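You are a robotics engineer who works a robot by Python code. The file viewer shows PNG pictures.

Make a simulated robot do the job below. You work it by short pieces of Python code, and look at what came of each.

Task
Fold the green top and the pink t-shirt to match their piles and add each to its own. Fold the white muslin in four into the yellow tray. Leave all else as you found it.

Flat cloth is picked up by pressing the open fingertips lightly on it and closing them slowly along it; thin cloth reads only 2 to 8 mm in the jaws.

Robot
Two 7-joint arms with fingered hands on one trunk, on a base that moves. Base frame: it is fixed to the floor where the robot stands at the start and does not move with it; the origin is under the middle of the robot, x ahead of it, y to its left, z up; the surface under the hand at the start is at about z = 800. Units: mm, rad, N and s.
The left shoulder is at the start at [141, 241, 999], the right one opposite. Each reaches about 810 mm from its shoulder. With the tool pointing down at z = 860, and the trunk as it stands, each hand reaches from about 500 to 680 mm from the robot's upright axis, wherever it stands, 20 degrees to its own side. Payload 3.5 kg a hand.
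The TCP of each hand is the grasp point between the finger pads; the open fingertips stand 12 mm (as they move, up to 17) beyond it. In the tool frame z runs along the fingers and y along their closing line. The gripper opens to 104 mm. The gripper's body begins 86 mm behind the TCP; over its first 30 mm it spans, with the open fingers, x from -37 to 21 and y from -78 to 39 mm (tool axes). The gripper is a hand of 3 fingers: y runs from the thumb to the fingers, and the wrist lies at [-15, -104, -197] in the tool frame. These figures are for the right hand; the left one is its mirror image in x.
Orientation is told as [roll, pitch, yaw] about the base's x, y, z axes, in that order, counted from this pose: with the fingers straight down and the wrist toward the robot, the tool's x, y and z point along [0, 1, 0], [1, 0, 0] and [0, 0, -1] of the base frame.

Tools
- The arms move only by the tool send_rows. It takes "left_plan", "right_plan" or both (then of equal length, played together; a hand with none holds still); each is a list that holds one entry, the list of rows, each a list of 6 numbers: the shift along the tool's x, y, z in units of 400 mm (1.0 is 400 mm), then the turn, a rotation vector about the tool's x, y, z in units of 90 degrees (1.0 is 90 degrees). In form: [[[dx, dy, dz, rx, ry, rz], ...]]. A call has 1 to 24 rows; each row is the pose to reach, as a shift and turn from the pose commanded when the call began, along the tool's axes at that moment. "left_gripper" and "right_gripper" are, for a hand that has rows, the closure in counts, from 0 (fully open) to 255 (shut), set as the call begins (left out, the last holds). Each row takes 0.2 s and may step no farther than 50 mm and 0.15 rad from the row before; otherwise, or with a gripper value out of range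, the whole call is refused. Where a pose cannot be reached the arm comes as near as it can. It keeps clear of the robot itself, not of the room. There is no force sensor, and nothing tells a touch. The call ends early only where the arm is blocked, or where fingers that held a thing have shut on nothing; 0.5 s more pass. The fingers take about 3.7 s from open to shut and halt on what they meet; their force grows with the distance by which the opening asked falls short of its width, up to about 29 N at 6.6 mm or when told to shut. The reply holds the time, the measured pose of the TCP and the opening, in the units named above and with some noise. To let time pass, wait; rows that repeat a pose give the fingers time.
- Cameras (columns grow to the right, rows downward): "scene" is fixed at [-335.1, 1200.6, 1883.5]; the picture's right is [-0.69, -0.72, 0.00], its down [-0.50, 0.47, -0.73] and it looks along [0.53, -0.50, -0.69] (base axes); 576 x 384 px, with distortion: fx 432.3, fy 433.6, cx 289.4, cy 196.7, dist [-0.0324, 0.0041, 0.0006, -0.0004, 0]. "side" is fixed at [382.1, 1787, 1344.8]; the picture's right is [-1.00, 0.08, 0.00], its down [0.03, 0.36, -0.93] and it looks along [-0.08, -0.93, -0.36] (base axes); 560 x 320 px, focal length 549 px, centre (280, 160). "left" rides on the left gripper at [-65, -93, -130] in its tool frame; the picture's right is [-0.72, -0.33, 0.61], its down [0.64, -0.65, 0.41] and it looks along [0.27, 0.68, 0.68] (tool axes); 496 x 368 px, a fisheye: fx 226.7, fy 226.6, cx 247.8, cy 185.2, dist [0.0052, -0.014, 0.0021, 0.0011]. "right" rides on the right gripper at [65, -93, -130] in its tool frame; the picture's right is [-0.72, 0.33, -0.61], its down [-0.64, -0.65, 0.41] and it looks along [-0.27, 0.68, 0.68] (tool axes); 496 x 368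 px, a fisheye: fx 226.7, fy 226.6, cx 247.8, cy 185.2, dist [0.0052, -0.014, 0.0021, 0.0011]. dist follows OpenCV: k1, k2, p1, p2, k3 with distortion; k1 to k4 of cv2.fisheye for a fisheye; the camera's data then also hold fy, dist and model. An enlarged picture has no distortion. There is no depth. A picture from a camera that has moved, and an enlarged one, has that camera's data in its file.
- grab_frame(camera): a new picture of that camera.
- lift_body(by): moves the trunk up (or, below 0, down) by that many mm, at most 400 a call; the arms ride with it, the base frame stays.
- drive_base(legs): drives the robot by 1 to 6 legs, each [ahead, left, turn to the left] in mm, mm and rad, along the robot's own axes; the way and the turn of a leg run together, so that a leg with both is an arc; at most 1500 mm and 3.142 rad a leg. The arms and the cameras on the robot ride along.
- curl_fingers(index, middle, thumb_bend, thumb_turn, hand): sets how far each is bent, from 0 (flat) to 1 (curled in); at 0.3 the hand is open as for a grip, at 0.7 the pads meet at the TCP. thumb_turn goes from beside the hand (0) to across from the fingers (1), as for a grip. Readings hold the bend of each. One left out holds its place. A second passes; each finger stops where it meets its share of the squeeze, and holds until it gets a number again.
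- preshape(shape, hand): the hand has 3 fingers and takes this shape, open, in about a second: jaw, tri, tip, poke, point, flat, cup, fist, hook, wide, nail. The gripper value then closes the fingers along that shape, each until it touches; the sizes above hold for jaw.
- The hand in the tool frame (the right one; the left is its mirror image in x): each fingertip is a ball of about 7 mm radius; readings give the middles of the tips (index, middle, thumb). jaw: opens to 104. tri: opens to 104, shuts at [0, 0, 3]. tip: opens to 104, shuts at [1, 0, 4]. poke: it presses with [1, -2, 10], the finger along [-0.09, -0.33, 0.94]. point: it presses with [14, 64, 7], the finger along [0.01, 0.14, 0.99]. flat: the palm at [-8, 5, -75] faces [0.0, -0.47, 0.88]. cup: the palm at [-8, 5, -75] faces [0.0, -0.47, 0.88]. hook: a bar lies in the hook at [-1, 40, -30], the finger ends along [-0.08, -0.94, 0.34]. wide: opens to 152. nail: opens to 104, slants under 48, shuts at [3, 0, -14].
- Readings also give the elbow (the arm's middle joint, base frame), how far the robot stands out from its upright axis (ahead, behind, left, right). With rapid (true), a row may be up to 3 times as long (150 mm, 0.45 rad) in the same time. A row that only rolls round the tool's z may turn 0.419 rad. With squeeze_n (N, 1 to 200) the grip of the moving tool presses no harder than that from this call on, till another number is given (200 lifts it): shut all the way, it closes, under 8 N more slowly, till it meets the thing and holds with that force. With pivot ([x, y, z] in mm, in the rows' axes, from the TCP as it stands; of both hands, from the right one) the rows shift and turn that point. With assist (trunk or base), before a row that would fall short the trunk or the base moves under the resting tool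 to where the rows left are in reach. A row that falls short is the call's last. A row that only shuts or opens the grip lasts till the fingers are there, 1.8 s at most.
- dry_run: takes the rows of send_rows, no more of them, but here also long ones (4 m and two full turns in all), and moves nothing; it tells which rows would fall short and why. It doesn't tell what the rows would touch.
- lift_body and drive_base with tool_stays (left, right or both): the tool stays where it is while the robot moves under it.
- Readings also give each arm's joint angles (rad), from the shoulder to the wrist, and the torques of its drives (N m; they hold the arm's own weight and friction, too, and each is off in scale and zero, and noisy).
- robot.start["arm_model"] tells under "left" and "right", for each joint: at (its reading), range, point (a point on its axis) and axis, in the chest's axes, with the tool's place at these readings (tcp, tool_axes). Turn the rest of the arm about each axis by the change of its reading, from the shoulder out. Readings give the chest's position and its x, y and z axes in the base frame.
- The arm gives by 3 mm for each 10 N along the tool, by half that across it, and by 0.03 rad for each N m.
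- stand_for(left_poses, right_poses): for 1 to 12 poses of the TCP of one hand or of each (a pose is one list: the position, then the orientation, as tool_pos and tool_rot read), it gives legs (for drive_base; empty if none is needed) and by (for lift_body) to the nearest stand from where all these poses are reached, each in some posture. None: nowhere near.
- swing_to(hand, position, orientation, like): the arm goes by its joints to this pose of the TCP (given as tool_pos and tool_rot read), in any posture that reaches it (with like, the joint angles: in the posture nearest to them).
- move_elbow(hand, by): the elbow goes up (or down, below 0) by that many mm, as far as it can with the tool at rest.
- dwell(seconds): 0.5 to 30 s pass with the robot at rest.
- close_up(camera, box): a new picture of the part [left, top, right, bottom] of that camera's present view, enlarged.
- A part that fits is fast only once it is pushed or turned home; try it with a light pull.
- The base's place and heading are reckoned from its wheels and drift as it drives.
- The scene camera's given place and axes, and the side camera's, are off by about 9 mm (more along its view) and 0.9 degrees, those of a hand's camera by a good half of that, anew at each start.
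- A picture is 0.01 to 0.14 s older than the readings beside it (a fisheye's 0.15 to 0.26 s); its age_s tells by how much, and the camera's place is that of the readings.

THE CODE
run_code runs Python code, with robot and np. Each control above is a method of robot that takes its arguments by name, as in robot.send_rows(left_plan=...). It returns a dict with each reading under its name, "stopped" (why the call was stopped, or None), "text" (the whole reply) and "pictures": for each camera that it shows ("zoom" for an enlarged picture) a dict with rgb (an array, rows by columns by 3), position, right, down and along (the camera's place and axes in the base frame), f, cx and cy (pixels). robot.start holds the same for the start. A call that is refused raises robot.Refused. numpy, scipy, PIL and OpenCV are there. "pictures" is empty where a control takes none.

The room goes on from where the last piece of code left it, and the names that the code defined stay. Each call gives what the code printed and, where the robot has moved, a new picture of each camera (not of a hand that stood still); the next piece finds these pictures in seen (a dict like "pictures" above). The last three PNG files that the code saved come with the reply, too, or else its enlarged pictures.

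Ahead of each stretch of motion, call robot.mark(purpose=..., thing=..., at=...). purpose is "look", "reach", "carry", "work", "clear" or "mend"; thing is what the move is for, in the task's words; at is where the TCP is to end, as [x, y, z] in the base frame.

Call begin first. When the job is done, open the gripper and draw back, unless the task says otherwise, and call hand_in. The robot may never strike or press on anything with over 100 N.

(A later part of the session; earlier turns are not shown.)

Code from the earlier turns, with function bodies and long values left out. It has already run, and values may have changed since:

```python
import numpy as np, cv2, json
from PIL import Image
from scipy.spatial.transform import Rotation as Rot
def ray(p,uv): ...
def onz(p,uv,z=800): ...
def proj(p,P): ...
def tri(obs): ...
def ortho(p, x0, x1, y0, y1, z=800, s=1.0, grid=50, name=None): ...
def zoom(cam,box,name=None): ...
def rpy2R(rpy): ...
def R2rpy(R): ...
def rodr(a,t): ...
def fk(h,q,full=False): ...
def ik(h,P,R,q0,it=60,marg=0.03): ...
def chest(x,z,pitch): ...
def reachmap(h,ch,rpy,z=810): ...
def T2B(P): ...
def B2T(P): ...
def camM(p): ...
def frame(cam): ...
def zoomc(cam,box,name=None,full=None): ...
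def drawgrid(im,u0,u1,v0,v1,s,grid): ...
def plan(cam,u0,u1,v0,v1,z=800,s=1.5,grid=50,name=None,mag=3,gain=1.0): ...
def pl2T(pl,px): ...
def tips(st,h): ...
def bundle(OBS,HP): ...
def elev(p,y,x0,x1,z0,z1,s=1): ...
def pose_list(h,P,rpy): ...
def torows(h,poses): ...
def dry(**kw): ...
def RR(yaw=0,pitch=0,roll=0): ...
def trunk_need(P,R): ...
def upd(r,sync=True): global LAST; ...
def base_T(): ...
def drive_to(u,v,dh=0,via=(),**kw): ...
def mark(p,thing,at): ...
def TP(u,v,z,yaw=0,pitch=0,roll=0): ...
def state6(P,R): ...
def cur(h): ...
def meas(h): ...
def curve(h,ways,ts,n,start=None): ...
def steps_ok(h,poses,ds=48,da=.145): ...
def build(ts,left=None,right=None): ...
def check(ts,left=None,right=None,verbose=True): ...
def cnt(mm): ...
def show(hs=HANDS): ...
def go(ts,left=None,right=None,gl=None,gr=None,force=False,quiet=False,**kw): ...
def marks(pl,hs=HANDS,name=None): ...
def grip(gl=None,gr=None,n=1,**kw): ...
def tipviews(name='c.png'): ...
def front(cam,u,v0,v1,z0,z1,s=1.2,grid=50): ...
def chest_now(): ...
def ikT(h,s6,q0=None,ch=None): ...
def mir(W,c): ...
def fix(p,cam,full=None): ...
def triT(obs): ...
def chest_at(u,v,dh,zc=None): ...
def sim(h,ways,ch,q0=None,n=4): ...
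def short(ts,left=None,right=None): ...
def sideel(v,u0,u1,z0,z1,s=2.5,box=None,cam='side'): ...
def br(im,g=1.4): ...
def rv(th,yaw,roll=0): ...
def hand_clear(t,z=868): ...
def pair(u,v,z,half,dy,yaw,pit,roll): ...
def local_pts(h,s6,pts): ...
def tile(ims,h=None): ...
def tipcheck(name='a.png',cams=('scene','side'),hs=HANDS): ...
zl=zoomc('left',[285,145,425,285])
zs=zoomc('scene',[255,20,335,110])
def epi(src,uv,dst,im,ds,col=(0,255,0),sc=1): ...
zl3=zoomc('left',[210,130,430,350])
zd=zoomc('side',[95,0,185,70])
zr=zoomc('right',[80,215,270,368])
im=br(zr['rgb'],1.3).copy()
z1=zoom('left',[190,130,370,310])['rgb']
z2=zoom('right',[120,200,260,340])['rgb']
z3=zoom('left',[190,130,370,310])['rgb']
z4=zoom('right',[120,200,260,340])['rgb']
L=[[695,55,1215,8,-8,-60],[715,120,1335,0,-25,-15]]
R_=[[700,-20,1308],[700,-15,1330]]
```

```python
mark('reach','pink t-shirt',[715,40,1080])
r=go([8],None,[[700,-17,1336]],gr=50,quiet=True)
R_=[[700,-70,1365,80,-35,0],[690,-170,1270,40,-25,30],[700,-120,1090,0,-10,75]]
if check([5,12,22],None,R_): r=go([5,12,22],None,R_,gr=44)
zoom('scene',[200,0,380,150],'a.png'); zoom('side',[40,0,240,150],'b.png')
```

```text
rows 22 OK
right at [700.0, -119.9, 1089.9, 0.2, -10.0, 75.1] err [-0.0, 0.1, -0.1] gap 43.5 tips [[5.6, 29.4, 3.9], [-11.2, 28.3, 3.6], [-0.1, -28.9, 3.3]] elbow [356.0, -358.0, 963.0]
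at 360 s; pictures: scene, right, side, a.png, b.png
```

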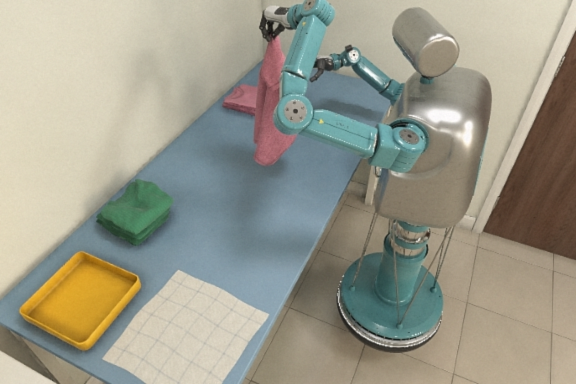

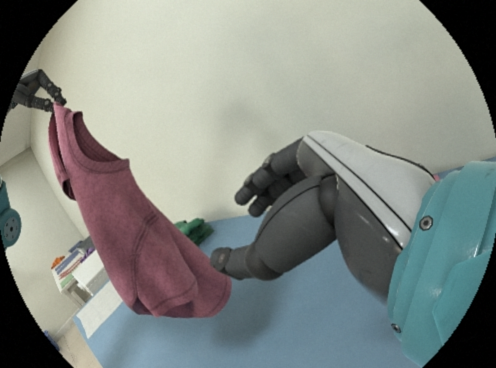

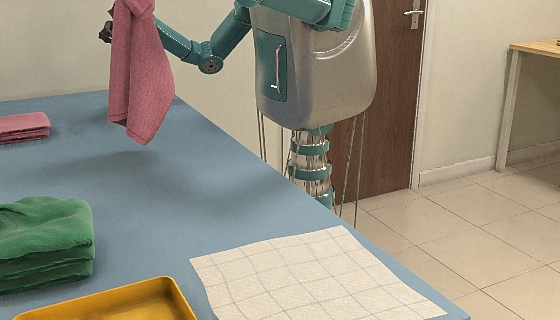

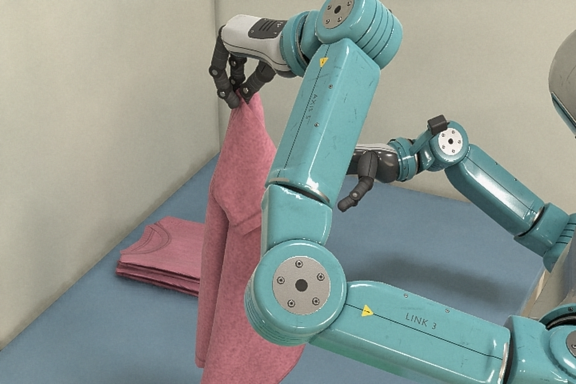

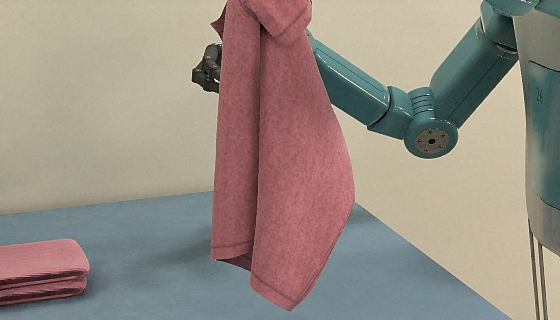

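```python
zr=zoomc('right',[30,90,260,330]); fl=frame('left'); zl=zoomc('left',[200,170,420,368])
Image.fromarray(cv2.resize(br(zr['rgb'],1.6),None,fx=1.6,fy=1.6,interpolation=cv2.INTER_CUBIC)).save('a.png')
Image.fromarray(cv2.resize(br(zl['rgb'],1.3),None,fx=1.6,fy=1.6,interpolation=cv2.INTER_CUBIC)).save('b.png')
```

```text
at 360 s; pictures: a.png, b.png
```

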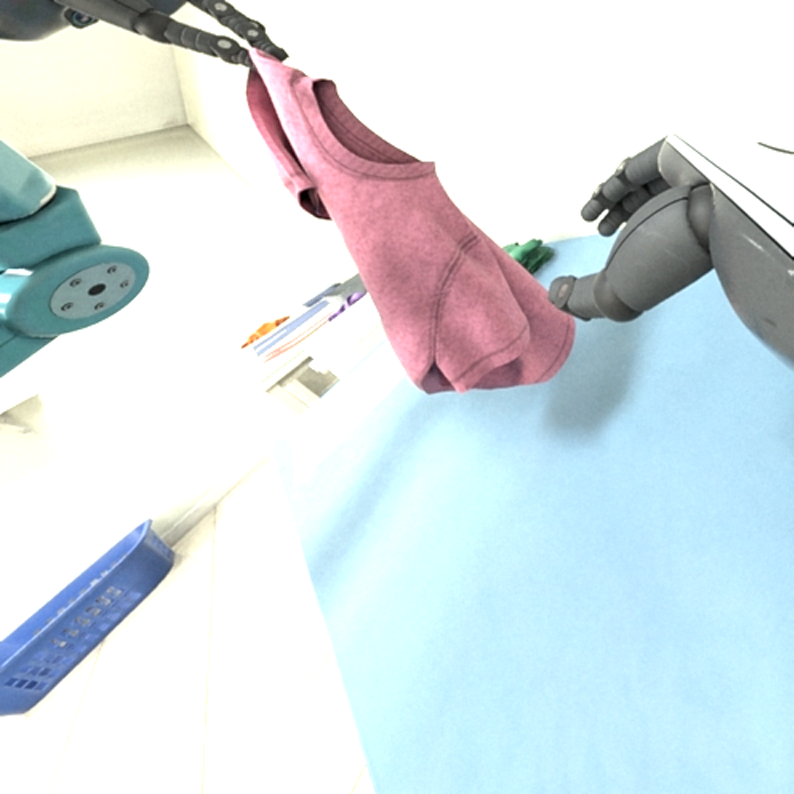

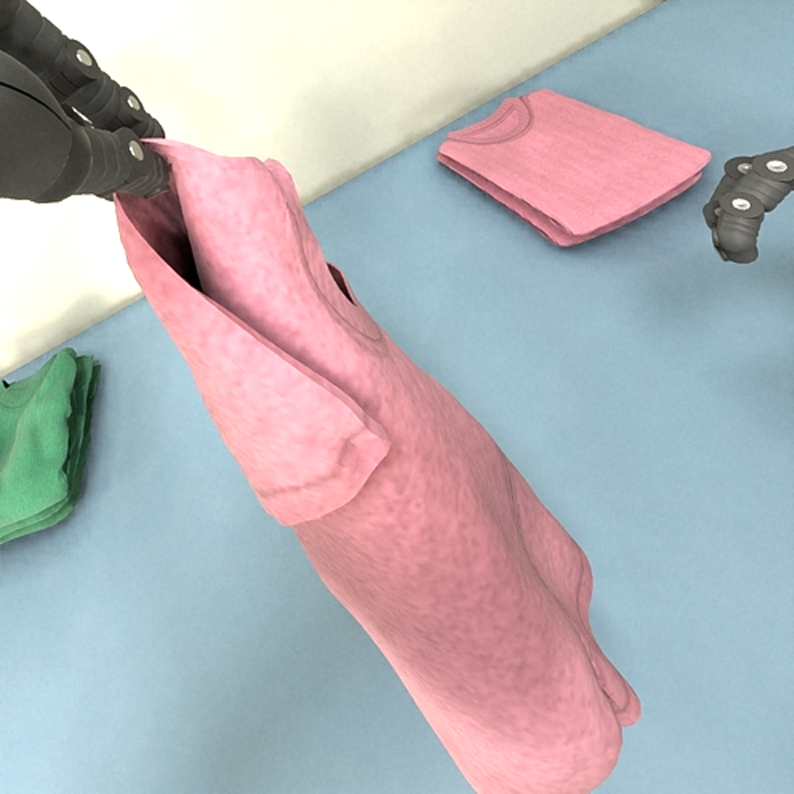

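```python
zd=zoomc('side',[95,0,185,70]); Image.fromarray(br(zd['rgb'],1.3)).save('a.png')
CT=triT([(zr,(434/1.6,162/1.6)),(zl,(327/1.6,262/1.6))])
triT([(zr,(316/1.6,80/1.6)),(zl,(272/1.6,160/1.6))])
triT([(zr,(461/1.6,392/1.6)),(zl,(630/1.6,725/1.6))])
triT([(zr,(435/1.6,362/1.6)),(zl,(547/1.6,580/1.6))])
d=ray(zr,(476/1.6,231/1.6))[0]
for t in range(200,340,20):
    P=zr['position']+t*d; print(t,np.round(B2T(P)),round(np.linalg.norm(B2T(P)-CT)),np.round(proj(zl,P)[0]*1.6))
```

```text
[ 760.8   73.2 1188.5] [[-0.3, 0.8], [-0.4, -1.8]]
[ 723.8   76.9 1294.8] [[0.2, -1.2], [0.0, 2.7]]
[636.2  67.2 991.8] [[-0.7, 1.2], [-2.2, -3.7]]
[ 654.2   64.9 1037.9] [[6.6, -10.5], [18.2, 28.7]]
200 [ 681.  -60. 1131.] 166 [753. 332.]
220 [ 690.  -43. 1127.] 149 [688. 337.]
240 [ 699.  -26. 1123.] 133 [629. 341.]
260 [ 709.   -8. 1119.] 119 [576. 345.]
280 [ 718.    9. 1116.] 106 [529. 349.]
300 [ 727.   26. 1112.] 96 [485. 352.]
320 [ 736.   44. 1108.] 89 [445. 355.]
at 360 s; pictures: a.png
```

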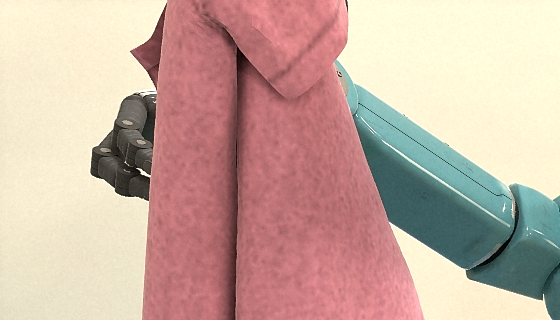

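```python
L=[[735,120,1335,-72,-25,-10]]; R_=[[715,-30,1105,15,-5,80]]
if check([16],L,R_): r=go([16],L,R_)
r=upd(robot.dwell(seconds=1.0),sync=False)
zr=zoomc('right',[40,80,280,320]); zl=zoomc('left',[200,170,420,368]); zd=zoomc('side',[85,0,185,90])
Image.fromarray(cv2.resize(br(zr['rgb'],1.4),None,fx=1.6,fy=1.6,interpolation=cv2.INTER_CUBIC)).save('a.png')
Image.fromarray(cv2.resize(br(zl['rgb'],1.3),None,fx=1.6,fy=1.6,interpolation=cv2.INTER_CUBIC)).save('b.png')
Image.fromarray(br(zd['rgb'],1.3)).save('c.png')
```

```text
rows 16 OK
left at [735.0, 119.0, 1334.7, -71.9, -25.1, -10.1] err [-0.0, -1.0, -0.3] gap 0.0 tips [[-7.5, 5.7, 4.8], [11.3, -2.6, 2.7], [-1.7, -6.3, 4.6]] elbow [529.0, 346.0, 1271.0]
right at [715.2, -30.1, 1105.3, 14.8, -5.0, 79.8] err [0.2, -0.1, 0.3] gap 43.5 tips [[5.6, 29.4, 3.9], [-11.2, 28.3, 3.6], [-0.1, -28.9, 3.3]] elbow [427.0, -307.0, 979.0]
at 364 s; pictures: scene, right, left, side, a.png, b.png, c.png
```

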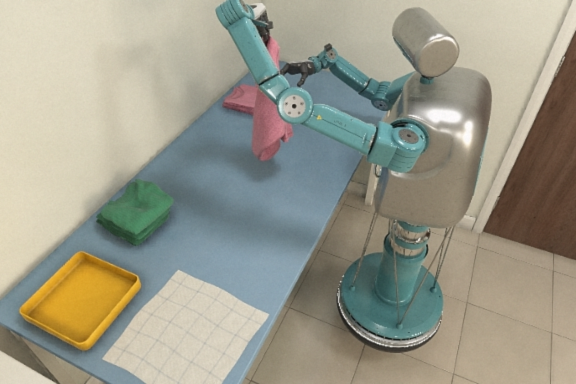

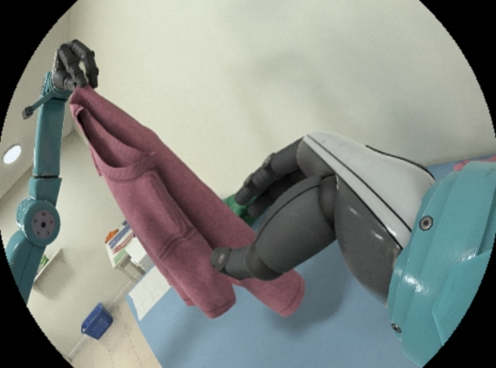

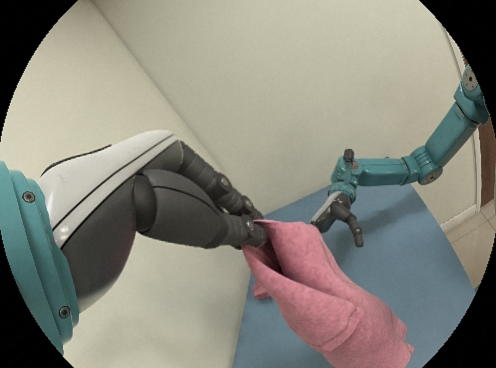

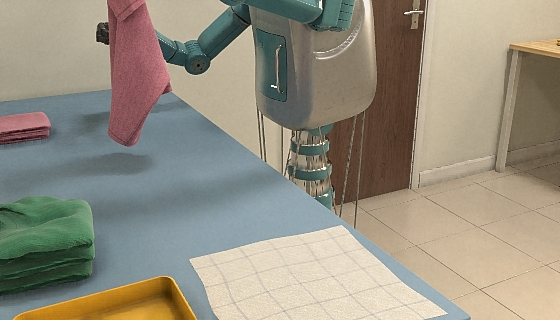

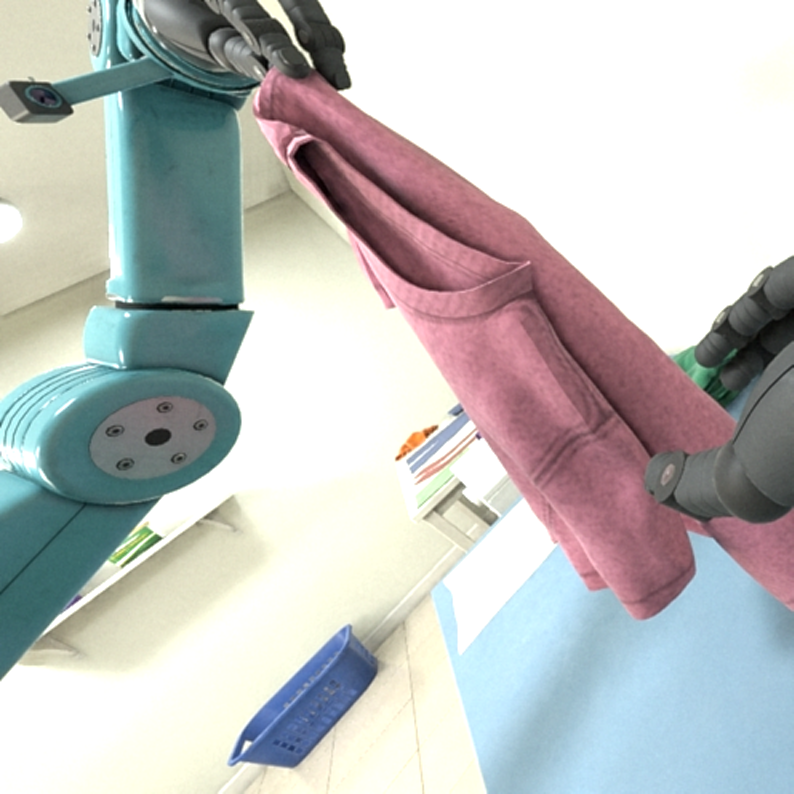

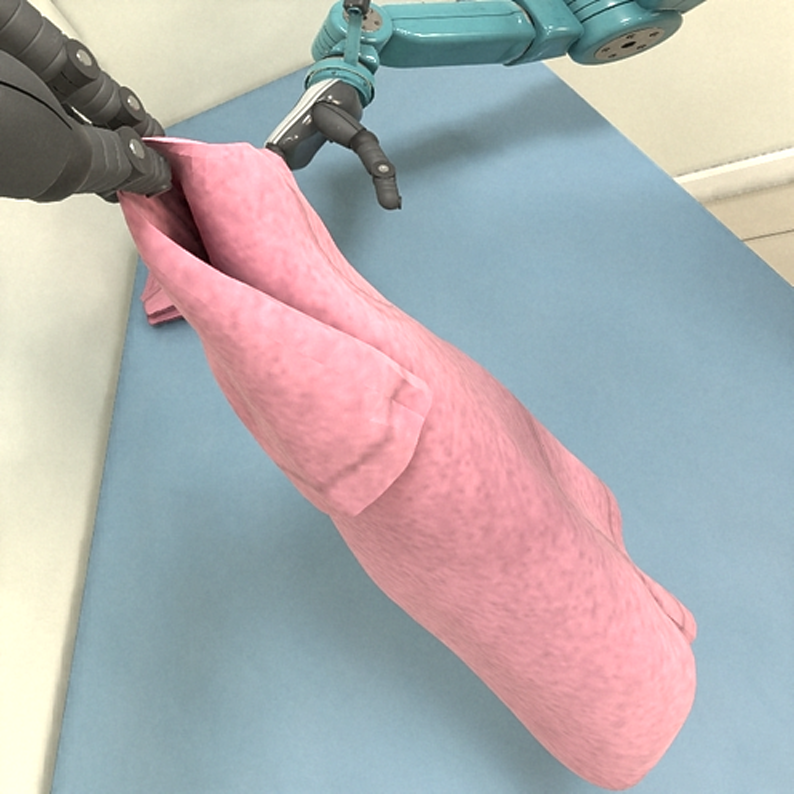

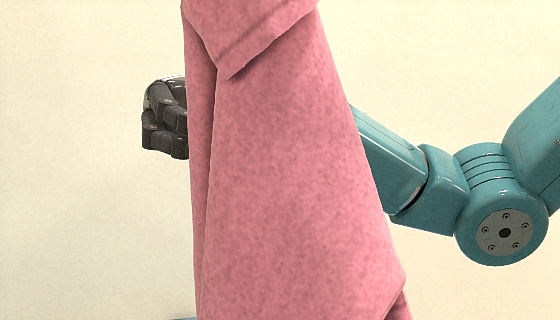

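```python
def alongray(z,uv,vs):
    d=B2T(ray(z,uv)[0]); o=B2T(z['position'])
    return np.round([o+d*(v-o[1])/d[1] for v in vs])
Rz=Rot.from_euler('z',-72,degrees=True).as_matrix()
print('pred collar tip',np.array([735,120,1335])+Rz@(CT-np.array([715,120,1335])))
print(alongray(zr,(530/1.6,262/1.6),[50,60,70,80])); print(alongray(zr,(612/1.6,418/1.6),[50,60,70,80,90]))
r=go([5],None,[[706,15,1112,20,0,82]])
zr2=zoomc('right',[70,100,290,320])
Image.fromarray(cv2.resize(br(zr2['rgb'],1.4),None,fx=1.6,fy=1.6,interpolation=cv2.INTER_CUBIC)).save('a.png')
```

```text
pred collar tip [ 704.68526534   61.98817233 1188.47126634]
[[ 731.   50. 1192.]
 [ 735.   60. 1192.]
 [ 739.   70. 1193.]
 [ 743.   80. 1193.]]
[[ 708.   50. 1104.]
 [ 711.   60. 1101.]
 [ 713.   70. 1097.]
 [ 716.   80. 1093.]
 [ 719.   90. 1090.]]
right at [705.5, 15.0, 1111.8, 19.8, -0.2, 81.9] err [-0.5, -0.0, -0.2] gap 43.5 tips [[5.6, 29.4, 3.9], [-11.2, 28.3, 3.6], [-0.1, -28.9, 3.3]] elbow [445.0, -286.0, 985.0]
at 366 s; pictures: scene, right, side, a.png
```

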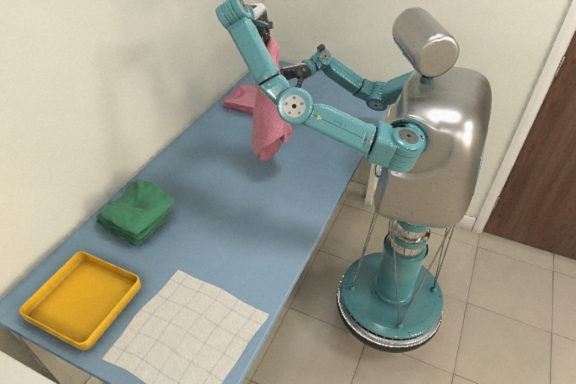

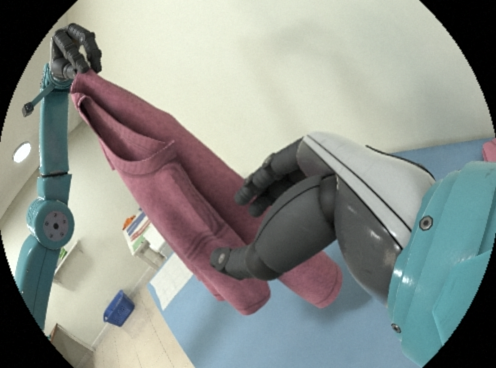

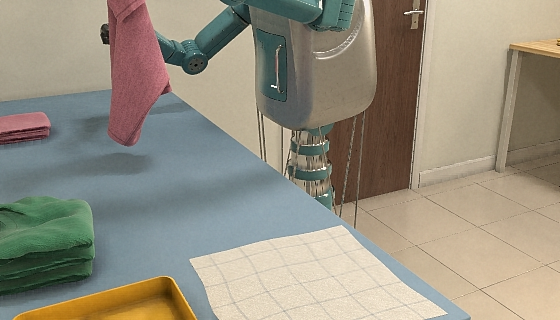

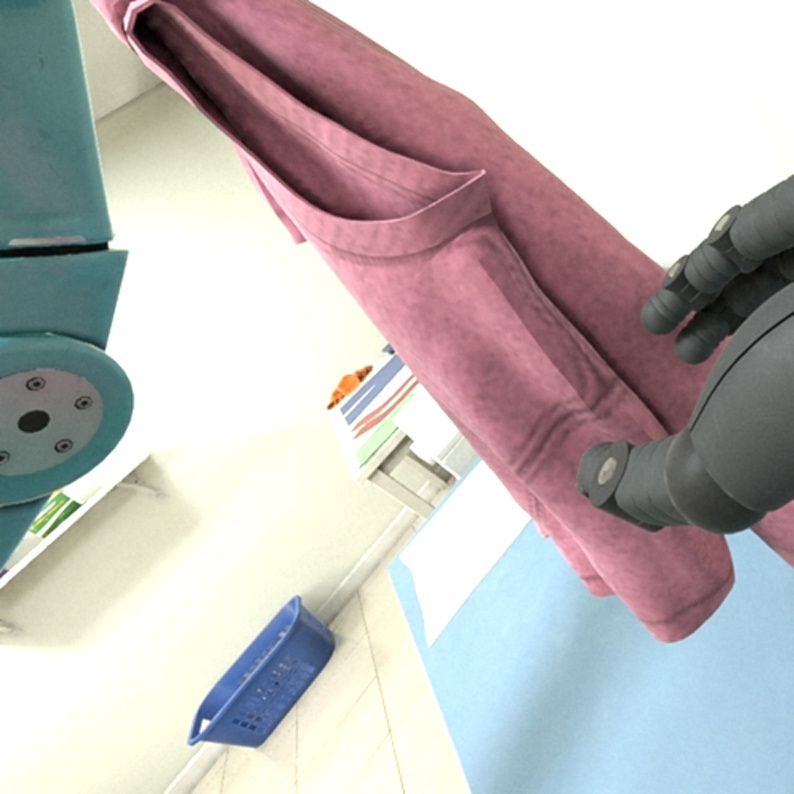

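```python
show()
try:
    print(triT([(zr,(612/1.6,418/1.6)),(zr2,(620/1.6,385/1.6))]))
    print(triT([(zr,(530/1.6,262/1.6)),(zr2,(485/1.6,172/1.6))]))
except Exception as e:
    print('ERR',e)
import inspect
```

```text
left at [735.2, 119.2, 1334.6, -71.8, -25.1, -10.1] err [0.2, -0.8, -0.4] gap 0.0 tips [[-7.5, 5.7, 4.8], [11.3, -2.6, 2.7], [-1.7, -6.3, 4.6]] elbow [528.0, 346.0, 1271.0]
right at [705.5, 15.0, 1111.8, 19.8, -0.2, 81.9] err [-0.5, -0.0, -0.2] gap 43.5 tips [[5.6, 29.4, 3.9], [-11.2, 28.3, 3.6], [-0.1, -28.9, 3.3]] elbow [445.0, -286.0, 985.0]
[ 712.1   64.7 1098.9] [[0.1, -0.1], [-0.2, 0.1]]
[ 712.09646645   64.73161892 1098.92560736]
[ 737.4   68.9 1192.6] [[-0.8, 1.0], [1.1, -1.5]]
[ 737.38686476   68.93277207 1192.55909043]
at 366 s; pictures: none, as the robot has not moved
```

```python
a=frame('right')['rgb']; b=frame('scene')['rgb']; c=frame('side')['rgb']; d=frame('left')['rgb']
Image.fromarray(tile([cv2.resize(a,None,fx=2,fy=2,interpolation=cv2.INTER_CUBIC)])).save('a.png')
Image.fromarray(tile([b,c])).save('b.png')
Image.fromarray(sideel(80,560,900,820,1400,s=1.6)).save('c.png')
```

```text
at 366 s; pictures: a.png, b.png, c.png
```

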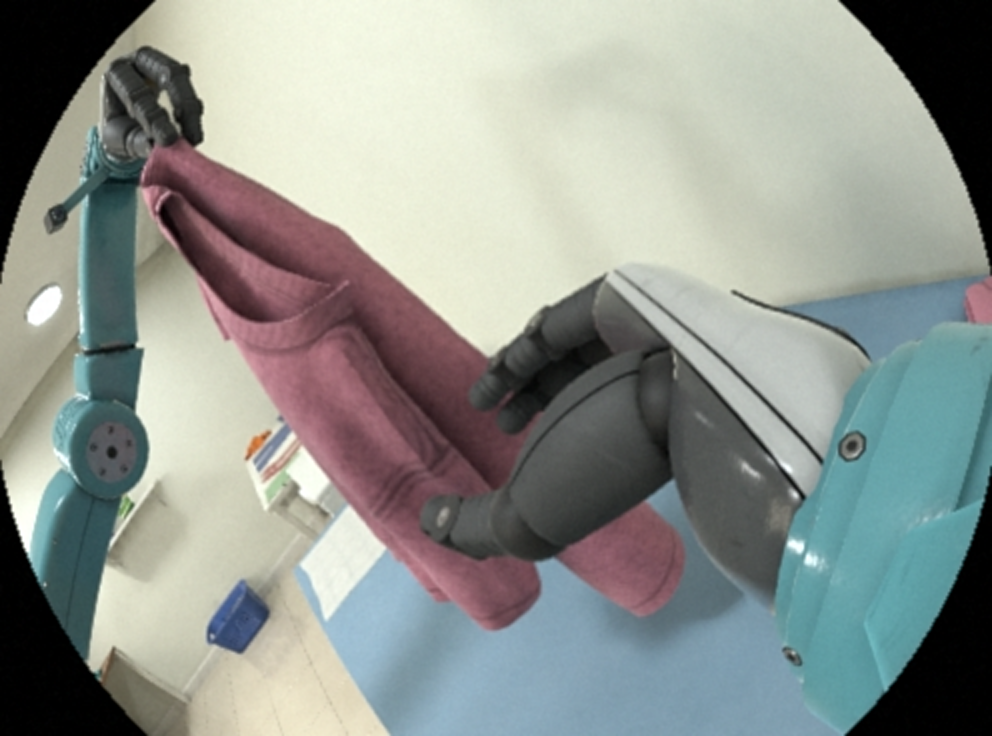

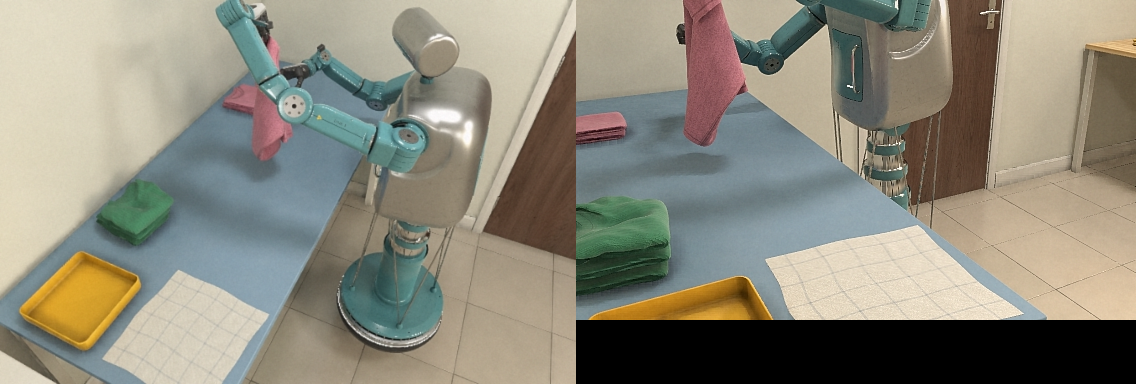

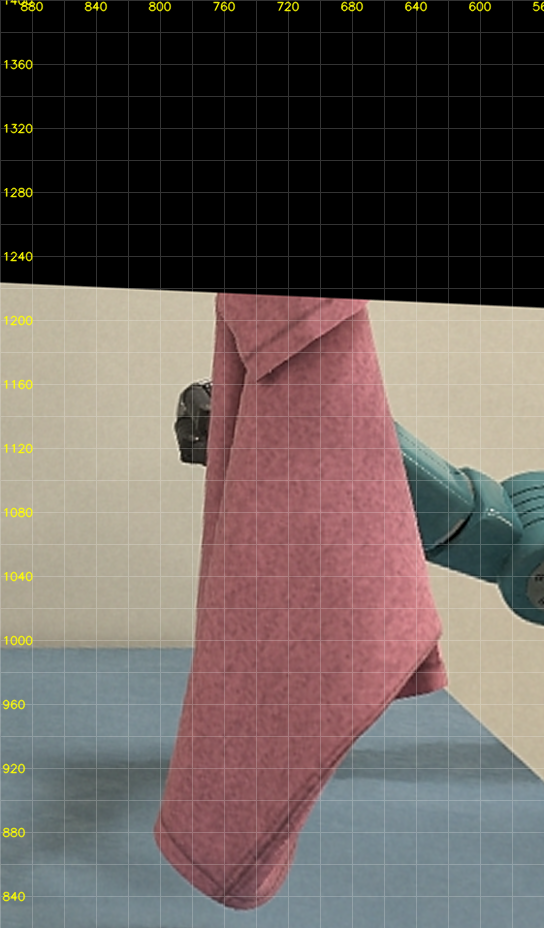

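```python
mark('reach','pink t-shirt',[711,77,1108])
go([2,4],None,[[716,48,1109,17,0,82],[711,77,1108,15,0,82]],gr=36)
z=zoom('right',[150,140,350,340],'a.png')
```

```text
right at [710.9, 76.5, 1107.8, 15.2, -0.2, 82.0] err [-0.1, -0.5, -0.2] gap 34.7 tips [[6.2, 24.9, 3.1], [-10.5, 24.1, 3.3], [0.1, -24.4, 3.4]] elbow [449.0, -255.0, 978.0]
at 368 s; pictures: scene, right, side, a.png
```

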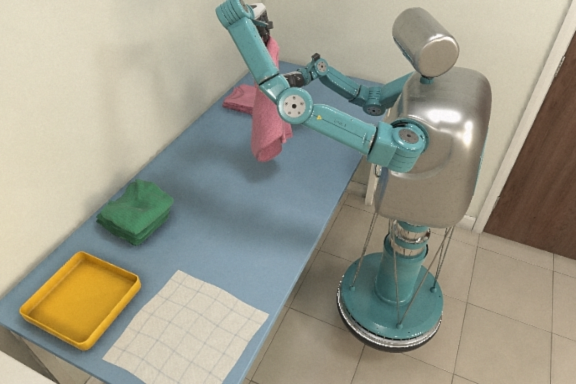

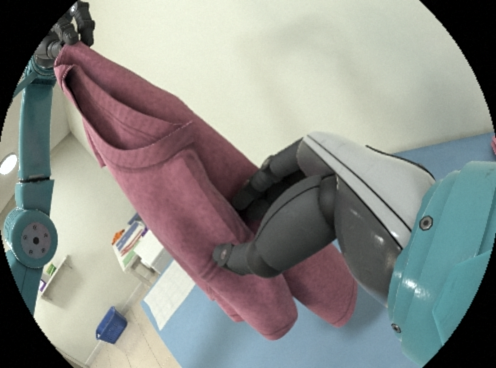

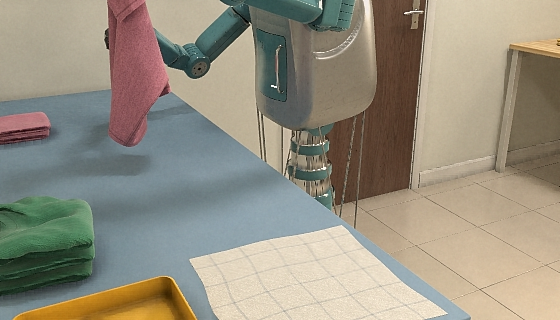

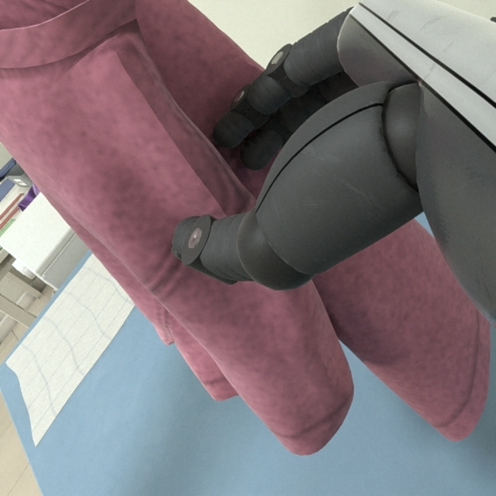

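```python
grip(None,0)
z=zoom('right',[150,140,350,340],'a.png')
```

```text
t 371.6 stopped None
right at [710.9, 76.4, 1107.8, 15.2, -0.2, 82.0] err [-0.1, -0.6, -0.2] gap 0.0 tips [[7.1, 2.9, 4.3], [-10.4, 1.8, 4.1], [0.4, -8.6, 3.3]] elbow [449.0, -255.0, 978.0]
at 372 s; pictures: scene, right, side, a.png
```

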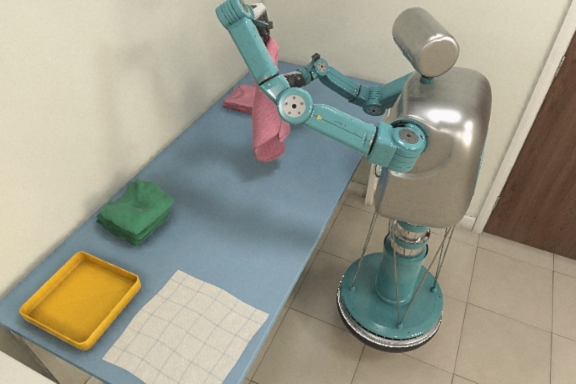

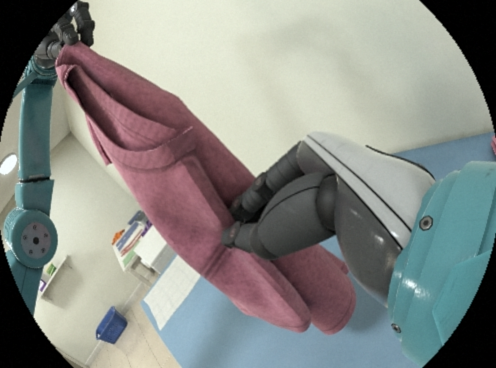

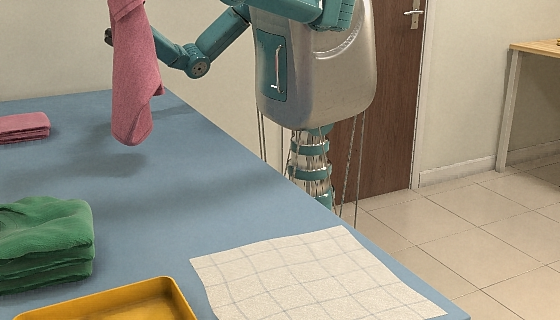

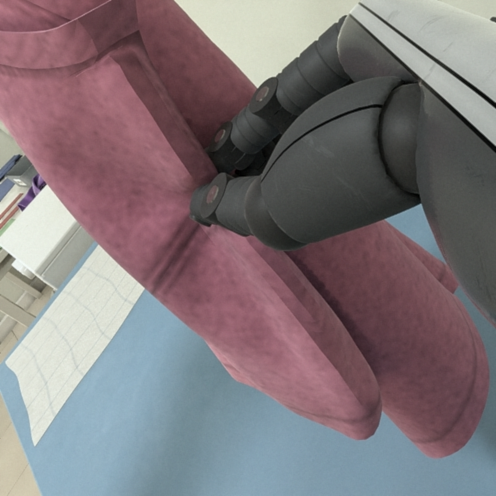

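```python
Lw=[[745,150,1315,-45,-25,-6],[770,178,1280,-10,-25,0],[780,180,1270,0,-25,0]]
Rw=[[735,0,1160,10,-10,55],[768,-62,1245,3,-22,15],[780,-75,1270,0,-25,0]]
ts=[5,11,13]
print(check(ts,Lw,Rw))
for a,b in zip(Lw,Rw): print(np.linalg.norm(np.array(a[:3])-b[:3]))
```

```text
rows 17 OK
True
215.92822881689185
242.54690268069803
255.0
at 372 s; pictures: scene, side
```

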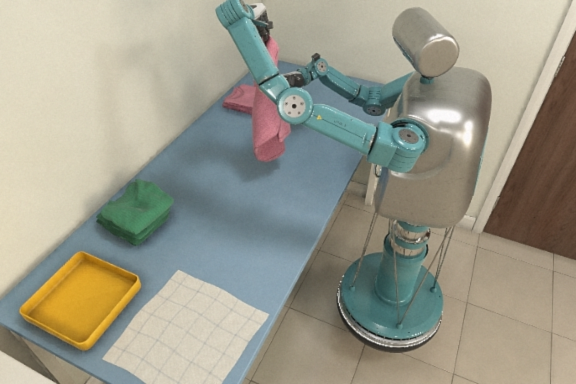

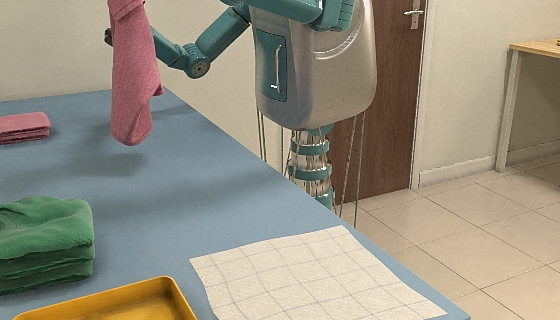

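```python
Lw=[[765,150,1315,-45,-27,-6],[850,178,1275,-10,-33,0],[875,180,1265,0,-35,0]]
Rw=[[755,0,1160,10,-12,55],[848,-62,1240,3,-30,15],[875,-75,1265,0,-35,0]]
ts=[5,12,14]
if check(ts,Lw,Rw):
    mark('carry','pink t-shirt',[875,52,1265])
    go(ts,Lw,Rw)
    Image.fromarray(sideel(50,700,1050,790,1250,s=1.6)).save('c.png')
```

```text
rows 19 OK
left at [874.4, 179.5, 1265.1, -0.2, -34.8, 0.3] err [-0.6, -0.5, 0.1] gap 0.0 tips [[-7.5, 5.7, 4.8], [11.1, -2.1, 2.5], [-2.3, -6.9, 4.5]] elbow [533.0, 378.0, 1212.0]
right at [875.5, -75.1, 1264.7, 0.2, -35.1, -0.1] err [0.5, -0.1, -0.3] gap 0.0 tips [[7.1, 2.9, 4.3], [-10.4, 1.8, 4.1], [0.4, -8.6, 3.3]] elbow [533.0, -261.0, 1196.0]
at 377 s; pictures: scene, right, left, side, c.png
```

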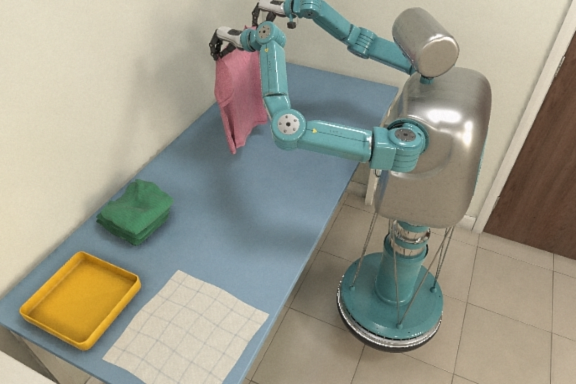

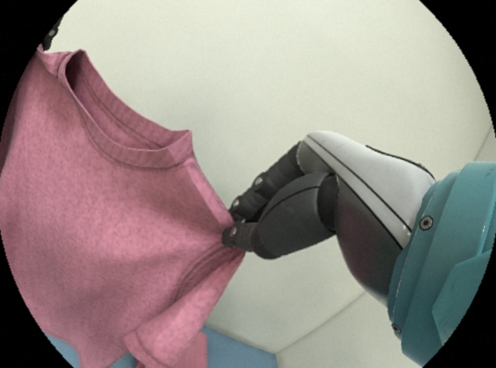

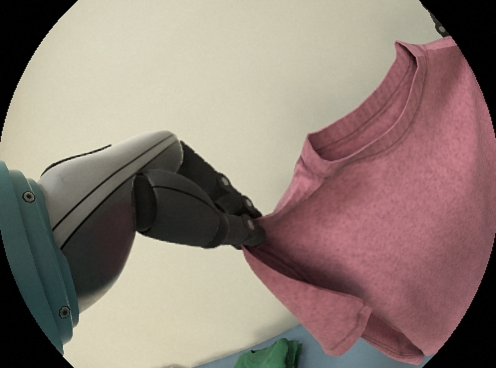

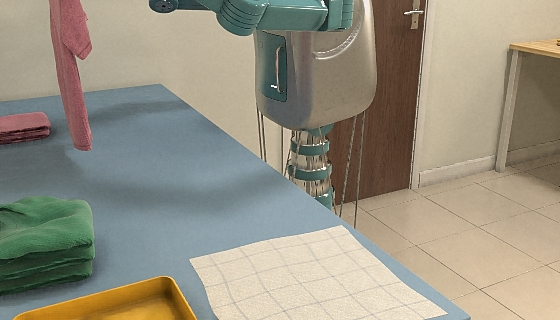

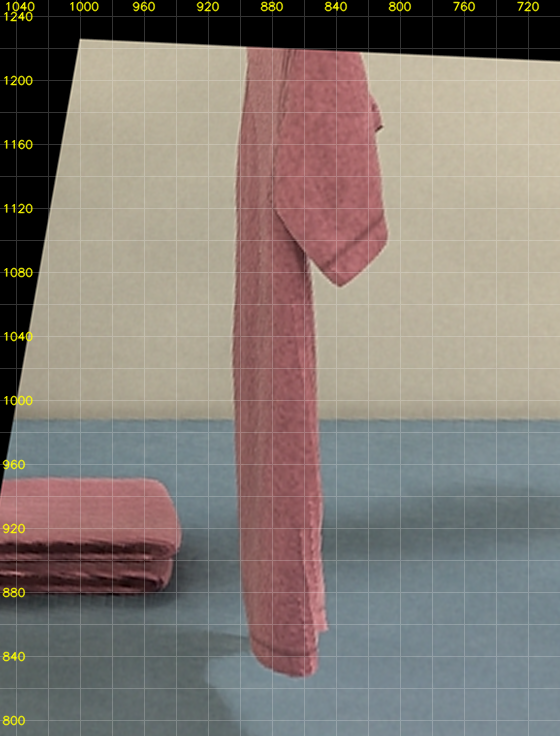

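```python
zs=zoom('scene',[190,20,330,170],'a.png')
zl=zoom('left',[230,130,496,368],'b.png')
zr=zoom('right',[0,130,266,368],'c.png')
```

```text
(cam, u, v0, v1, z0, z1, s=1.2, grid=50)
at 378 s; pictures: a.png, b.png, c.png
```

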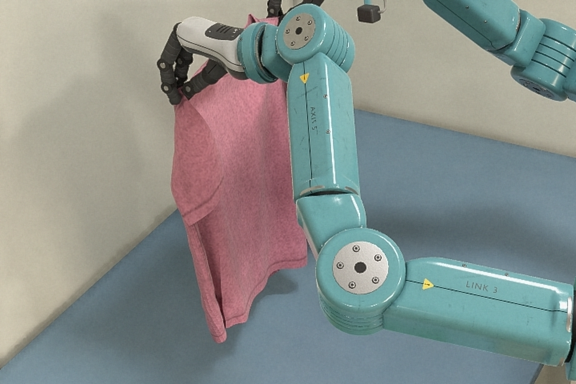

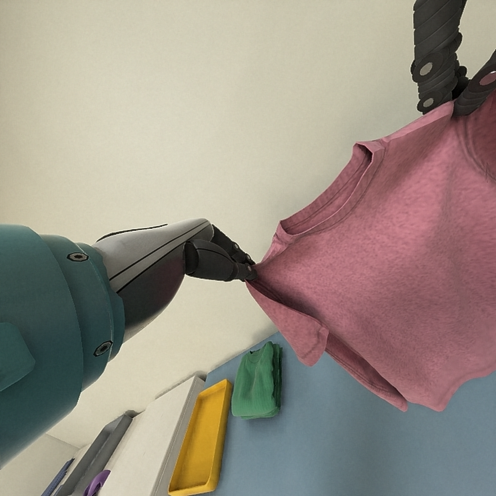

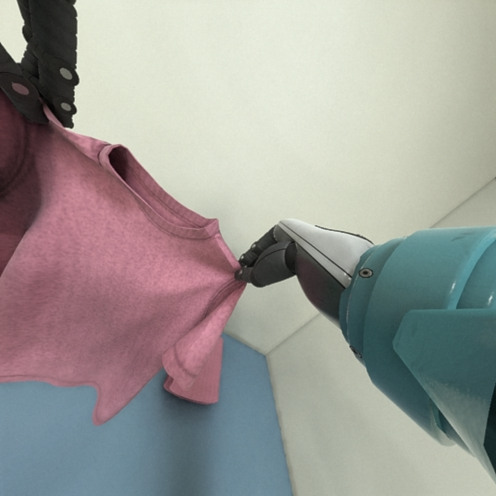

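```python
a=front('left',860,-200,330,830,1340,s=1.2); b=front('right',860,-220,300,830,1340,s=1.2)
Image.fromarray(tile([a,b])).save('a.png')
```

```text
at 378 s; pictures: a.png
```

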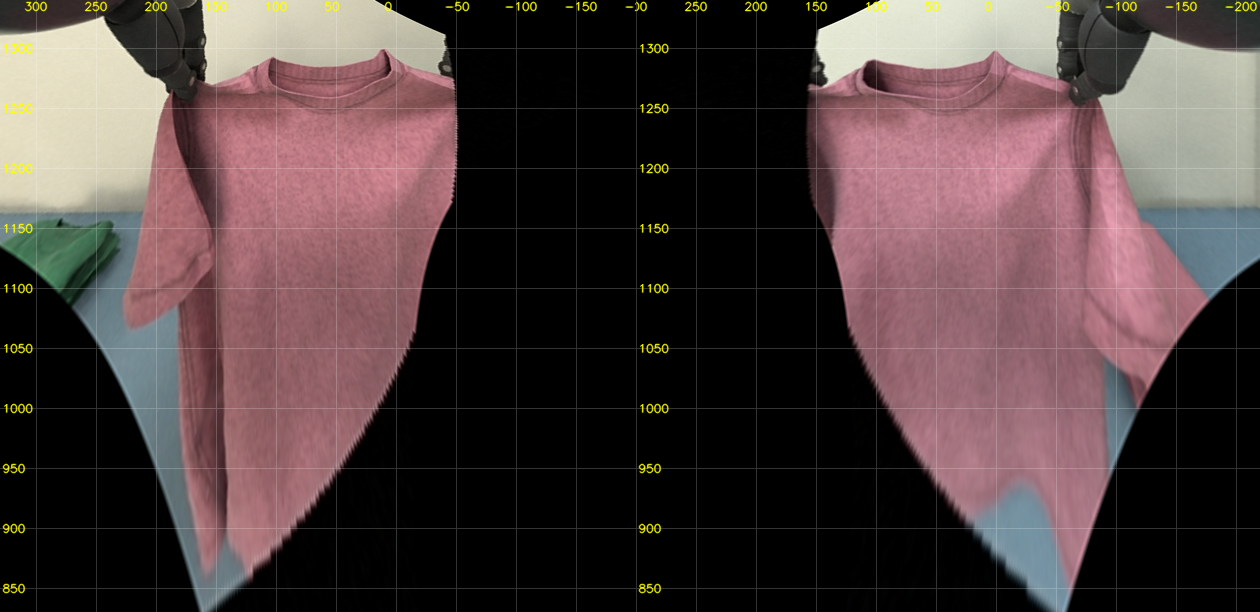

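```python
VC=52
def P2(u,z,half,yaw,pit,roll): return pair(u,VC,z,half,0,yaw,pit,roll)
W=[P2(912,1215,130,35,-35,15),P2(890,1165,130,35,-38,15),P2(780,1050,130,30,-42,15),P2(620,895,130,25,-48,12),P2(545,845,130,20,-52,8),P2(520,838,130,20,-52,8)]
Lw=[w[0] for w in W]; Rw=[w[1] for w in W]; ts=[5,7,12,19,23,25]
print(check(ts,Lw,Rw))
```

```text
rows 26 OK
True
at 378 s; pictures: scene, side
```

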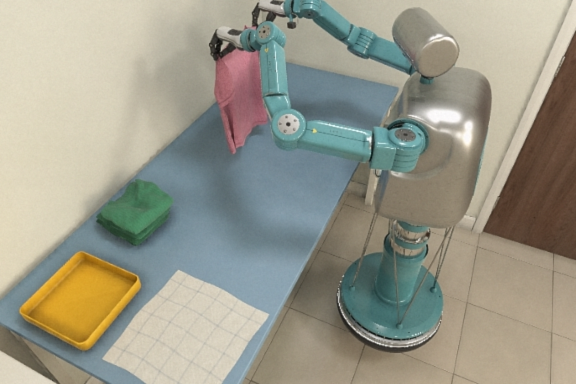

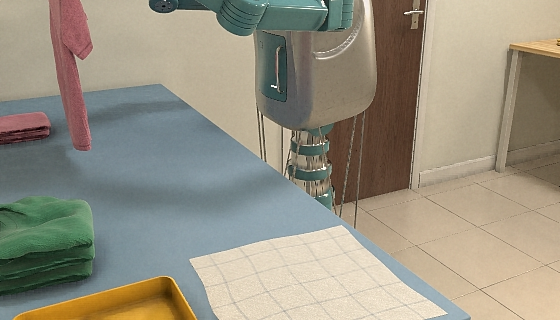

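```python
print(local_pts('right',Rw[-1],[[65,-93,-130],[-15,-104,-197],[0,-50,-45],[0,-68,-90],[-37,-78,-100],[21,-78,-100]]))
mark('carry','pink t-shirt',[520,52,838])
go([5,7,11],Lw[:2]+[P2(810,1080,130,32,-41,15)[0]],Rw[:2]+[P2(810,1080,130,32,-41,15)[1]])
a=zoom('scene',[190,40,350,200])['rgb']; Image.fromarray(a).save('a.png')
Image.fromarray(sideel(50,650,1000,790,1150,s=1.6)).save('c.png')
```

```text
[[ 349.4  -52.4  838.4]
 [ 309.5 -141.2  877.4]
 [ 455.9  -94.7  826. ]
 [ 410.4 -104.6  839.3]
 [ 405.5 -143.9  840.7]
 [ 391.8  -87.7  835.7]]
left at [809.6, 182.1, 1080.1, -32.1, -41.0, 14.9] err [-0.4, 0.1, 0.1] gap 0.0 tips [[-7.5, 5.7, 4.8], [11.1, -2.1, 2.5], [-2.3, -6.9, 4.5]] elbow [457.0, 472.0, 1066.0]
right at [810.6, -77.8, 1079.4, 32.0, -41.0, -14.9] err [0.6, 0.2, -0.6] gap 0.0 tips [[7.1, 2.9, 4.3], [-10.4, 1.8, 4.1], [0.4, -8.6, 3.3]] elbow [451.0, -352.0, 1044.0]
at 382 s; pictures: scene, right, left, side, a.png, c.png
```

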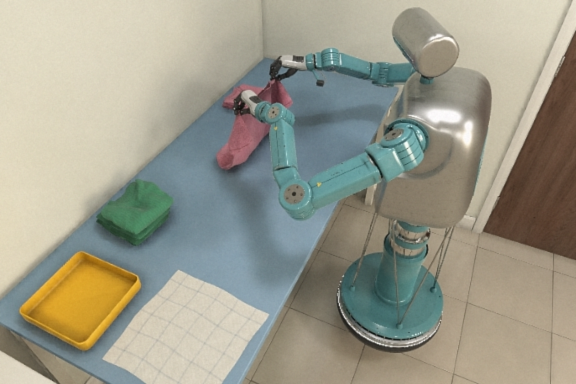

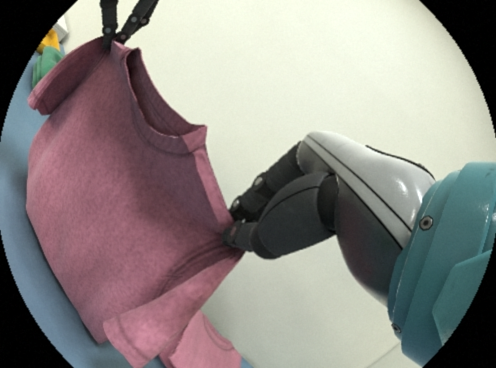

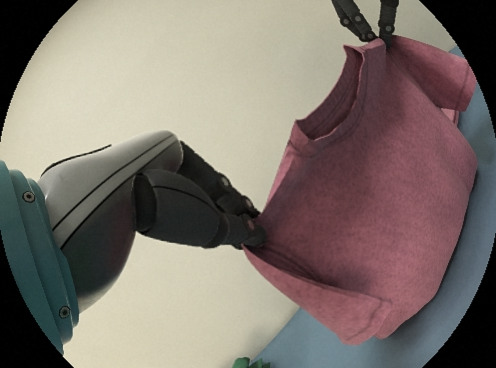

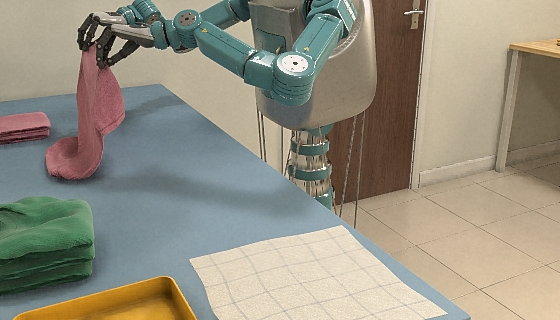

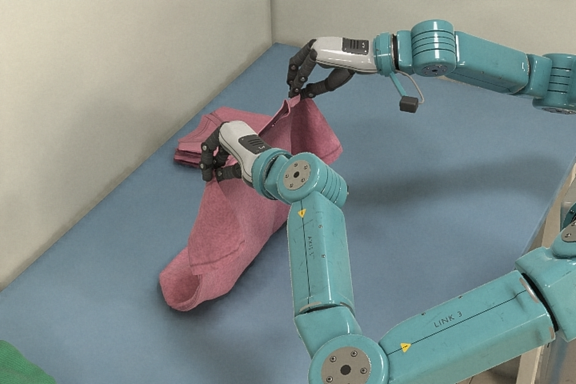

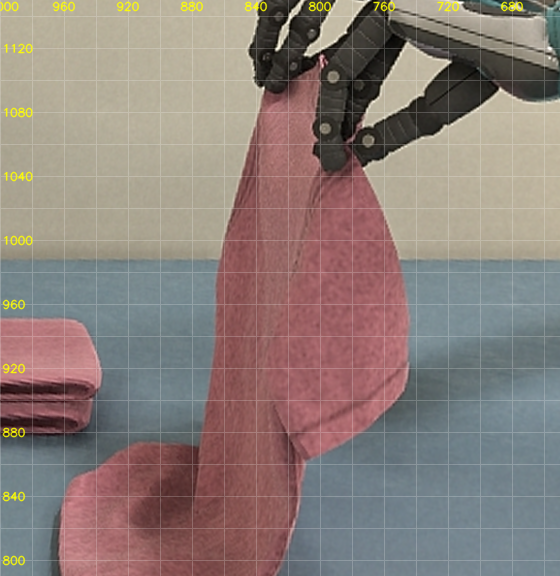

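```python
a=zoom('side',[20,60,160,200])['rgb']; b=zoom('scene',[205,110,285,180])['rgb']
Image.fromarray(tile([a,b])).save('a.png')
a=front('left',800,-200,330,790,1150,s=1.2); b=front('right',800,-220,300,790,1150,s=1.2)
Image.fromarray(tile([a,b])).save('b.png')
```

```text
at 382 s; pictures: a.png, b.png
```

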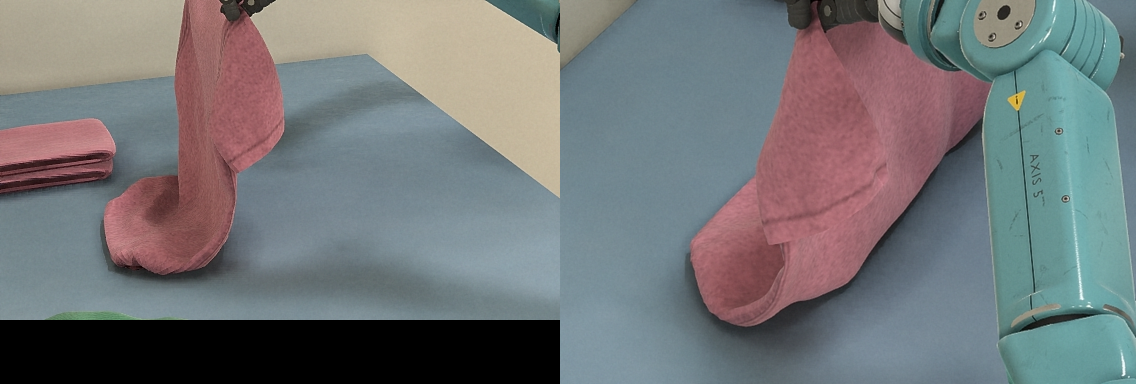

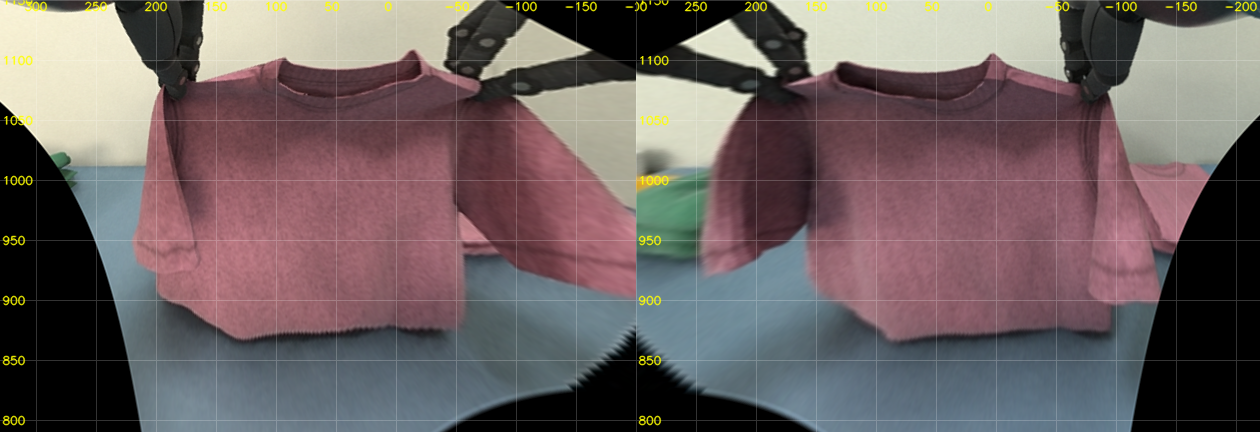

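```python
W=[P2(770,1130,130,38,-38,20),P2(740,1140,130,42,-36,24)]
go([3,6],[w[0] for w in W],[w[1] for w in W])
a=zoom('side',[20,60,160,200])['rgb']; b=zoom('scene',[205,110,285,180])['rgb']
Image.fromarray(tile([a,b])).save('a.png')
Image.fromarray(sideel(180,650,1000,790,1150,s=1.6)).save('c.png')
```

```text
left at [740.3, 181.4, 1139.9, -42.2, -35.9, 24.2] err [0.3, -0.6, -0.1] gap 0.0 tips [[-7.5, 5.7, 4.8], [11.1, -2.1, 2.5], [-3.4, -5.7, 5.1]] elbow [455.0, 498.0, 1114.0]
right at [740.7, -78.6, 1139.7, 41.7, -36.2, -23.8] err [0.7, -0.6, -0.3] gap 0.0 tips [[7.1, 2.9, 4.3], [-10.4, 1.8, 4.1], [0.4, -8.6, 3.3]] elbow [452.0, -380.0, 1089.0]
at 384 s; pictures: scene, right, left, side, a.png, c.png
```

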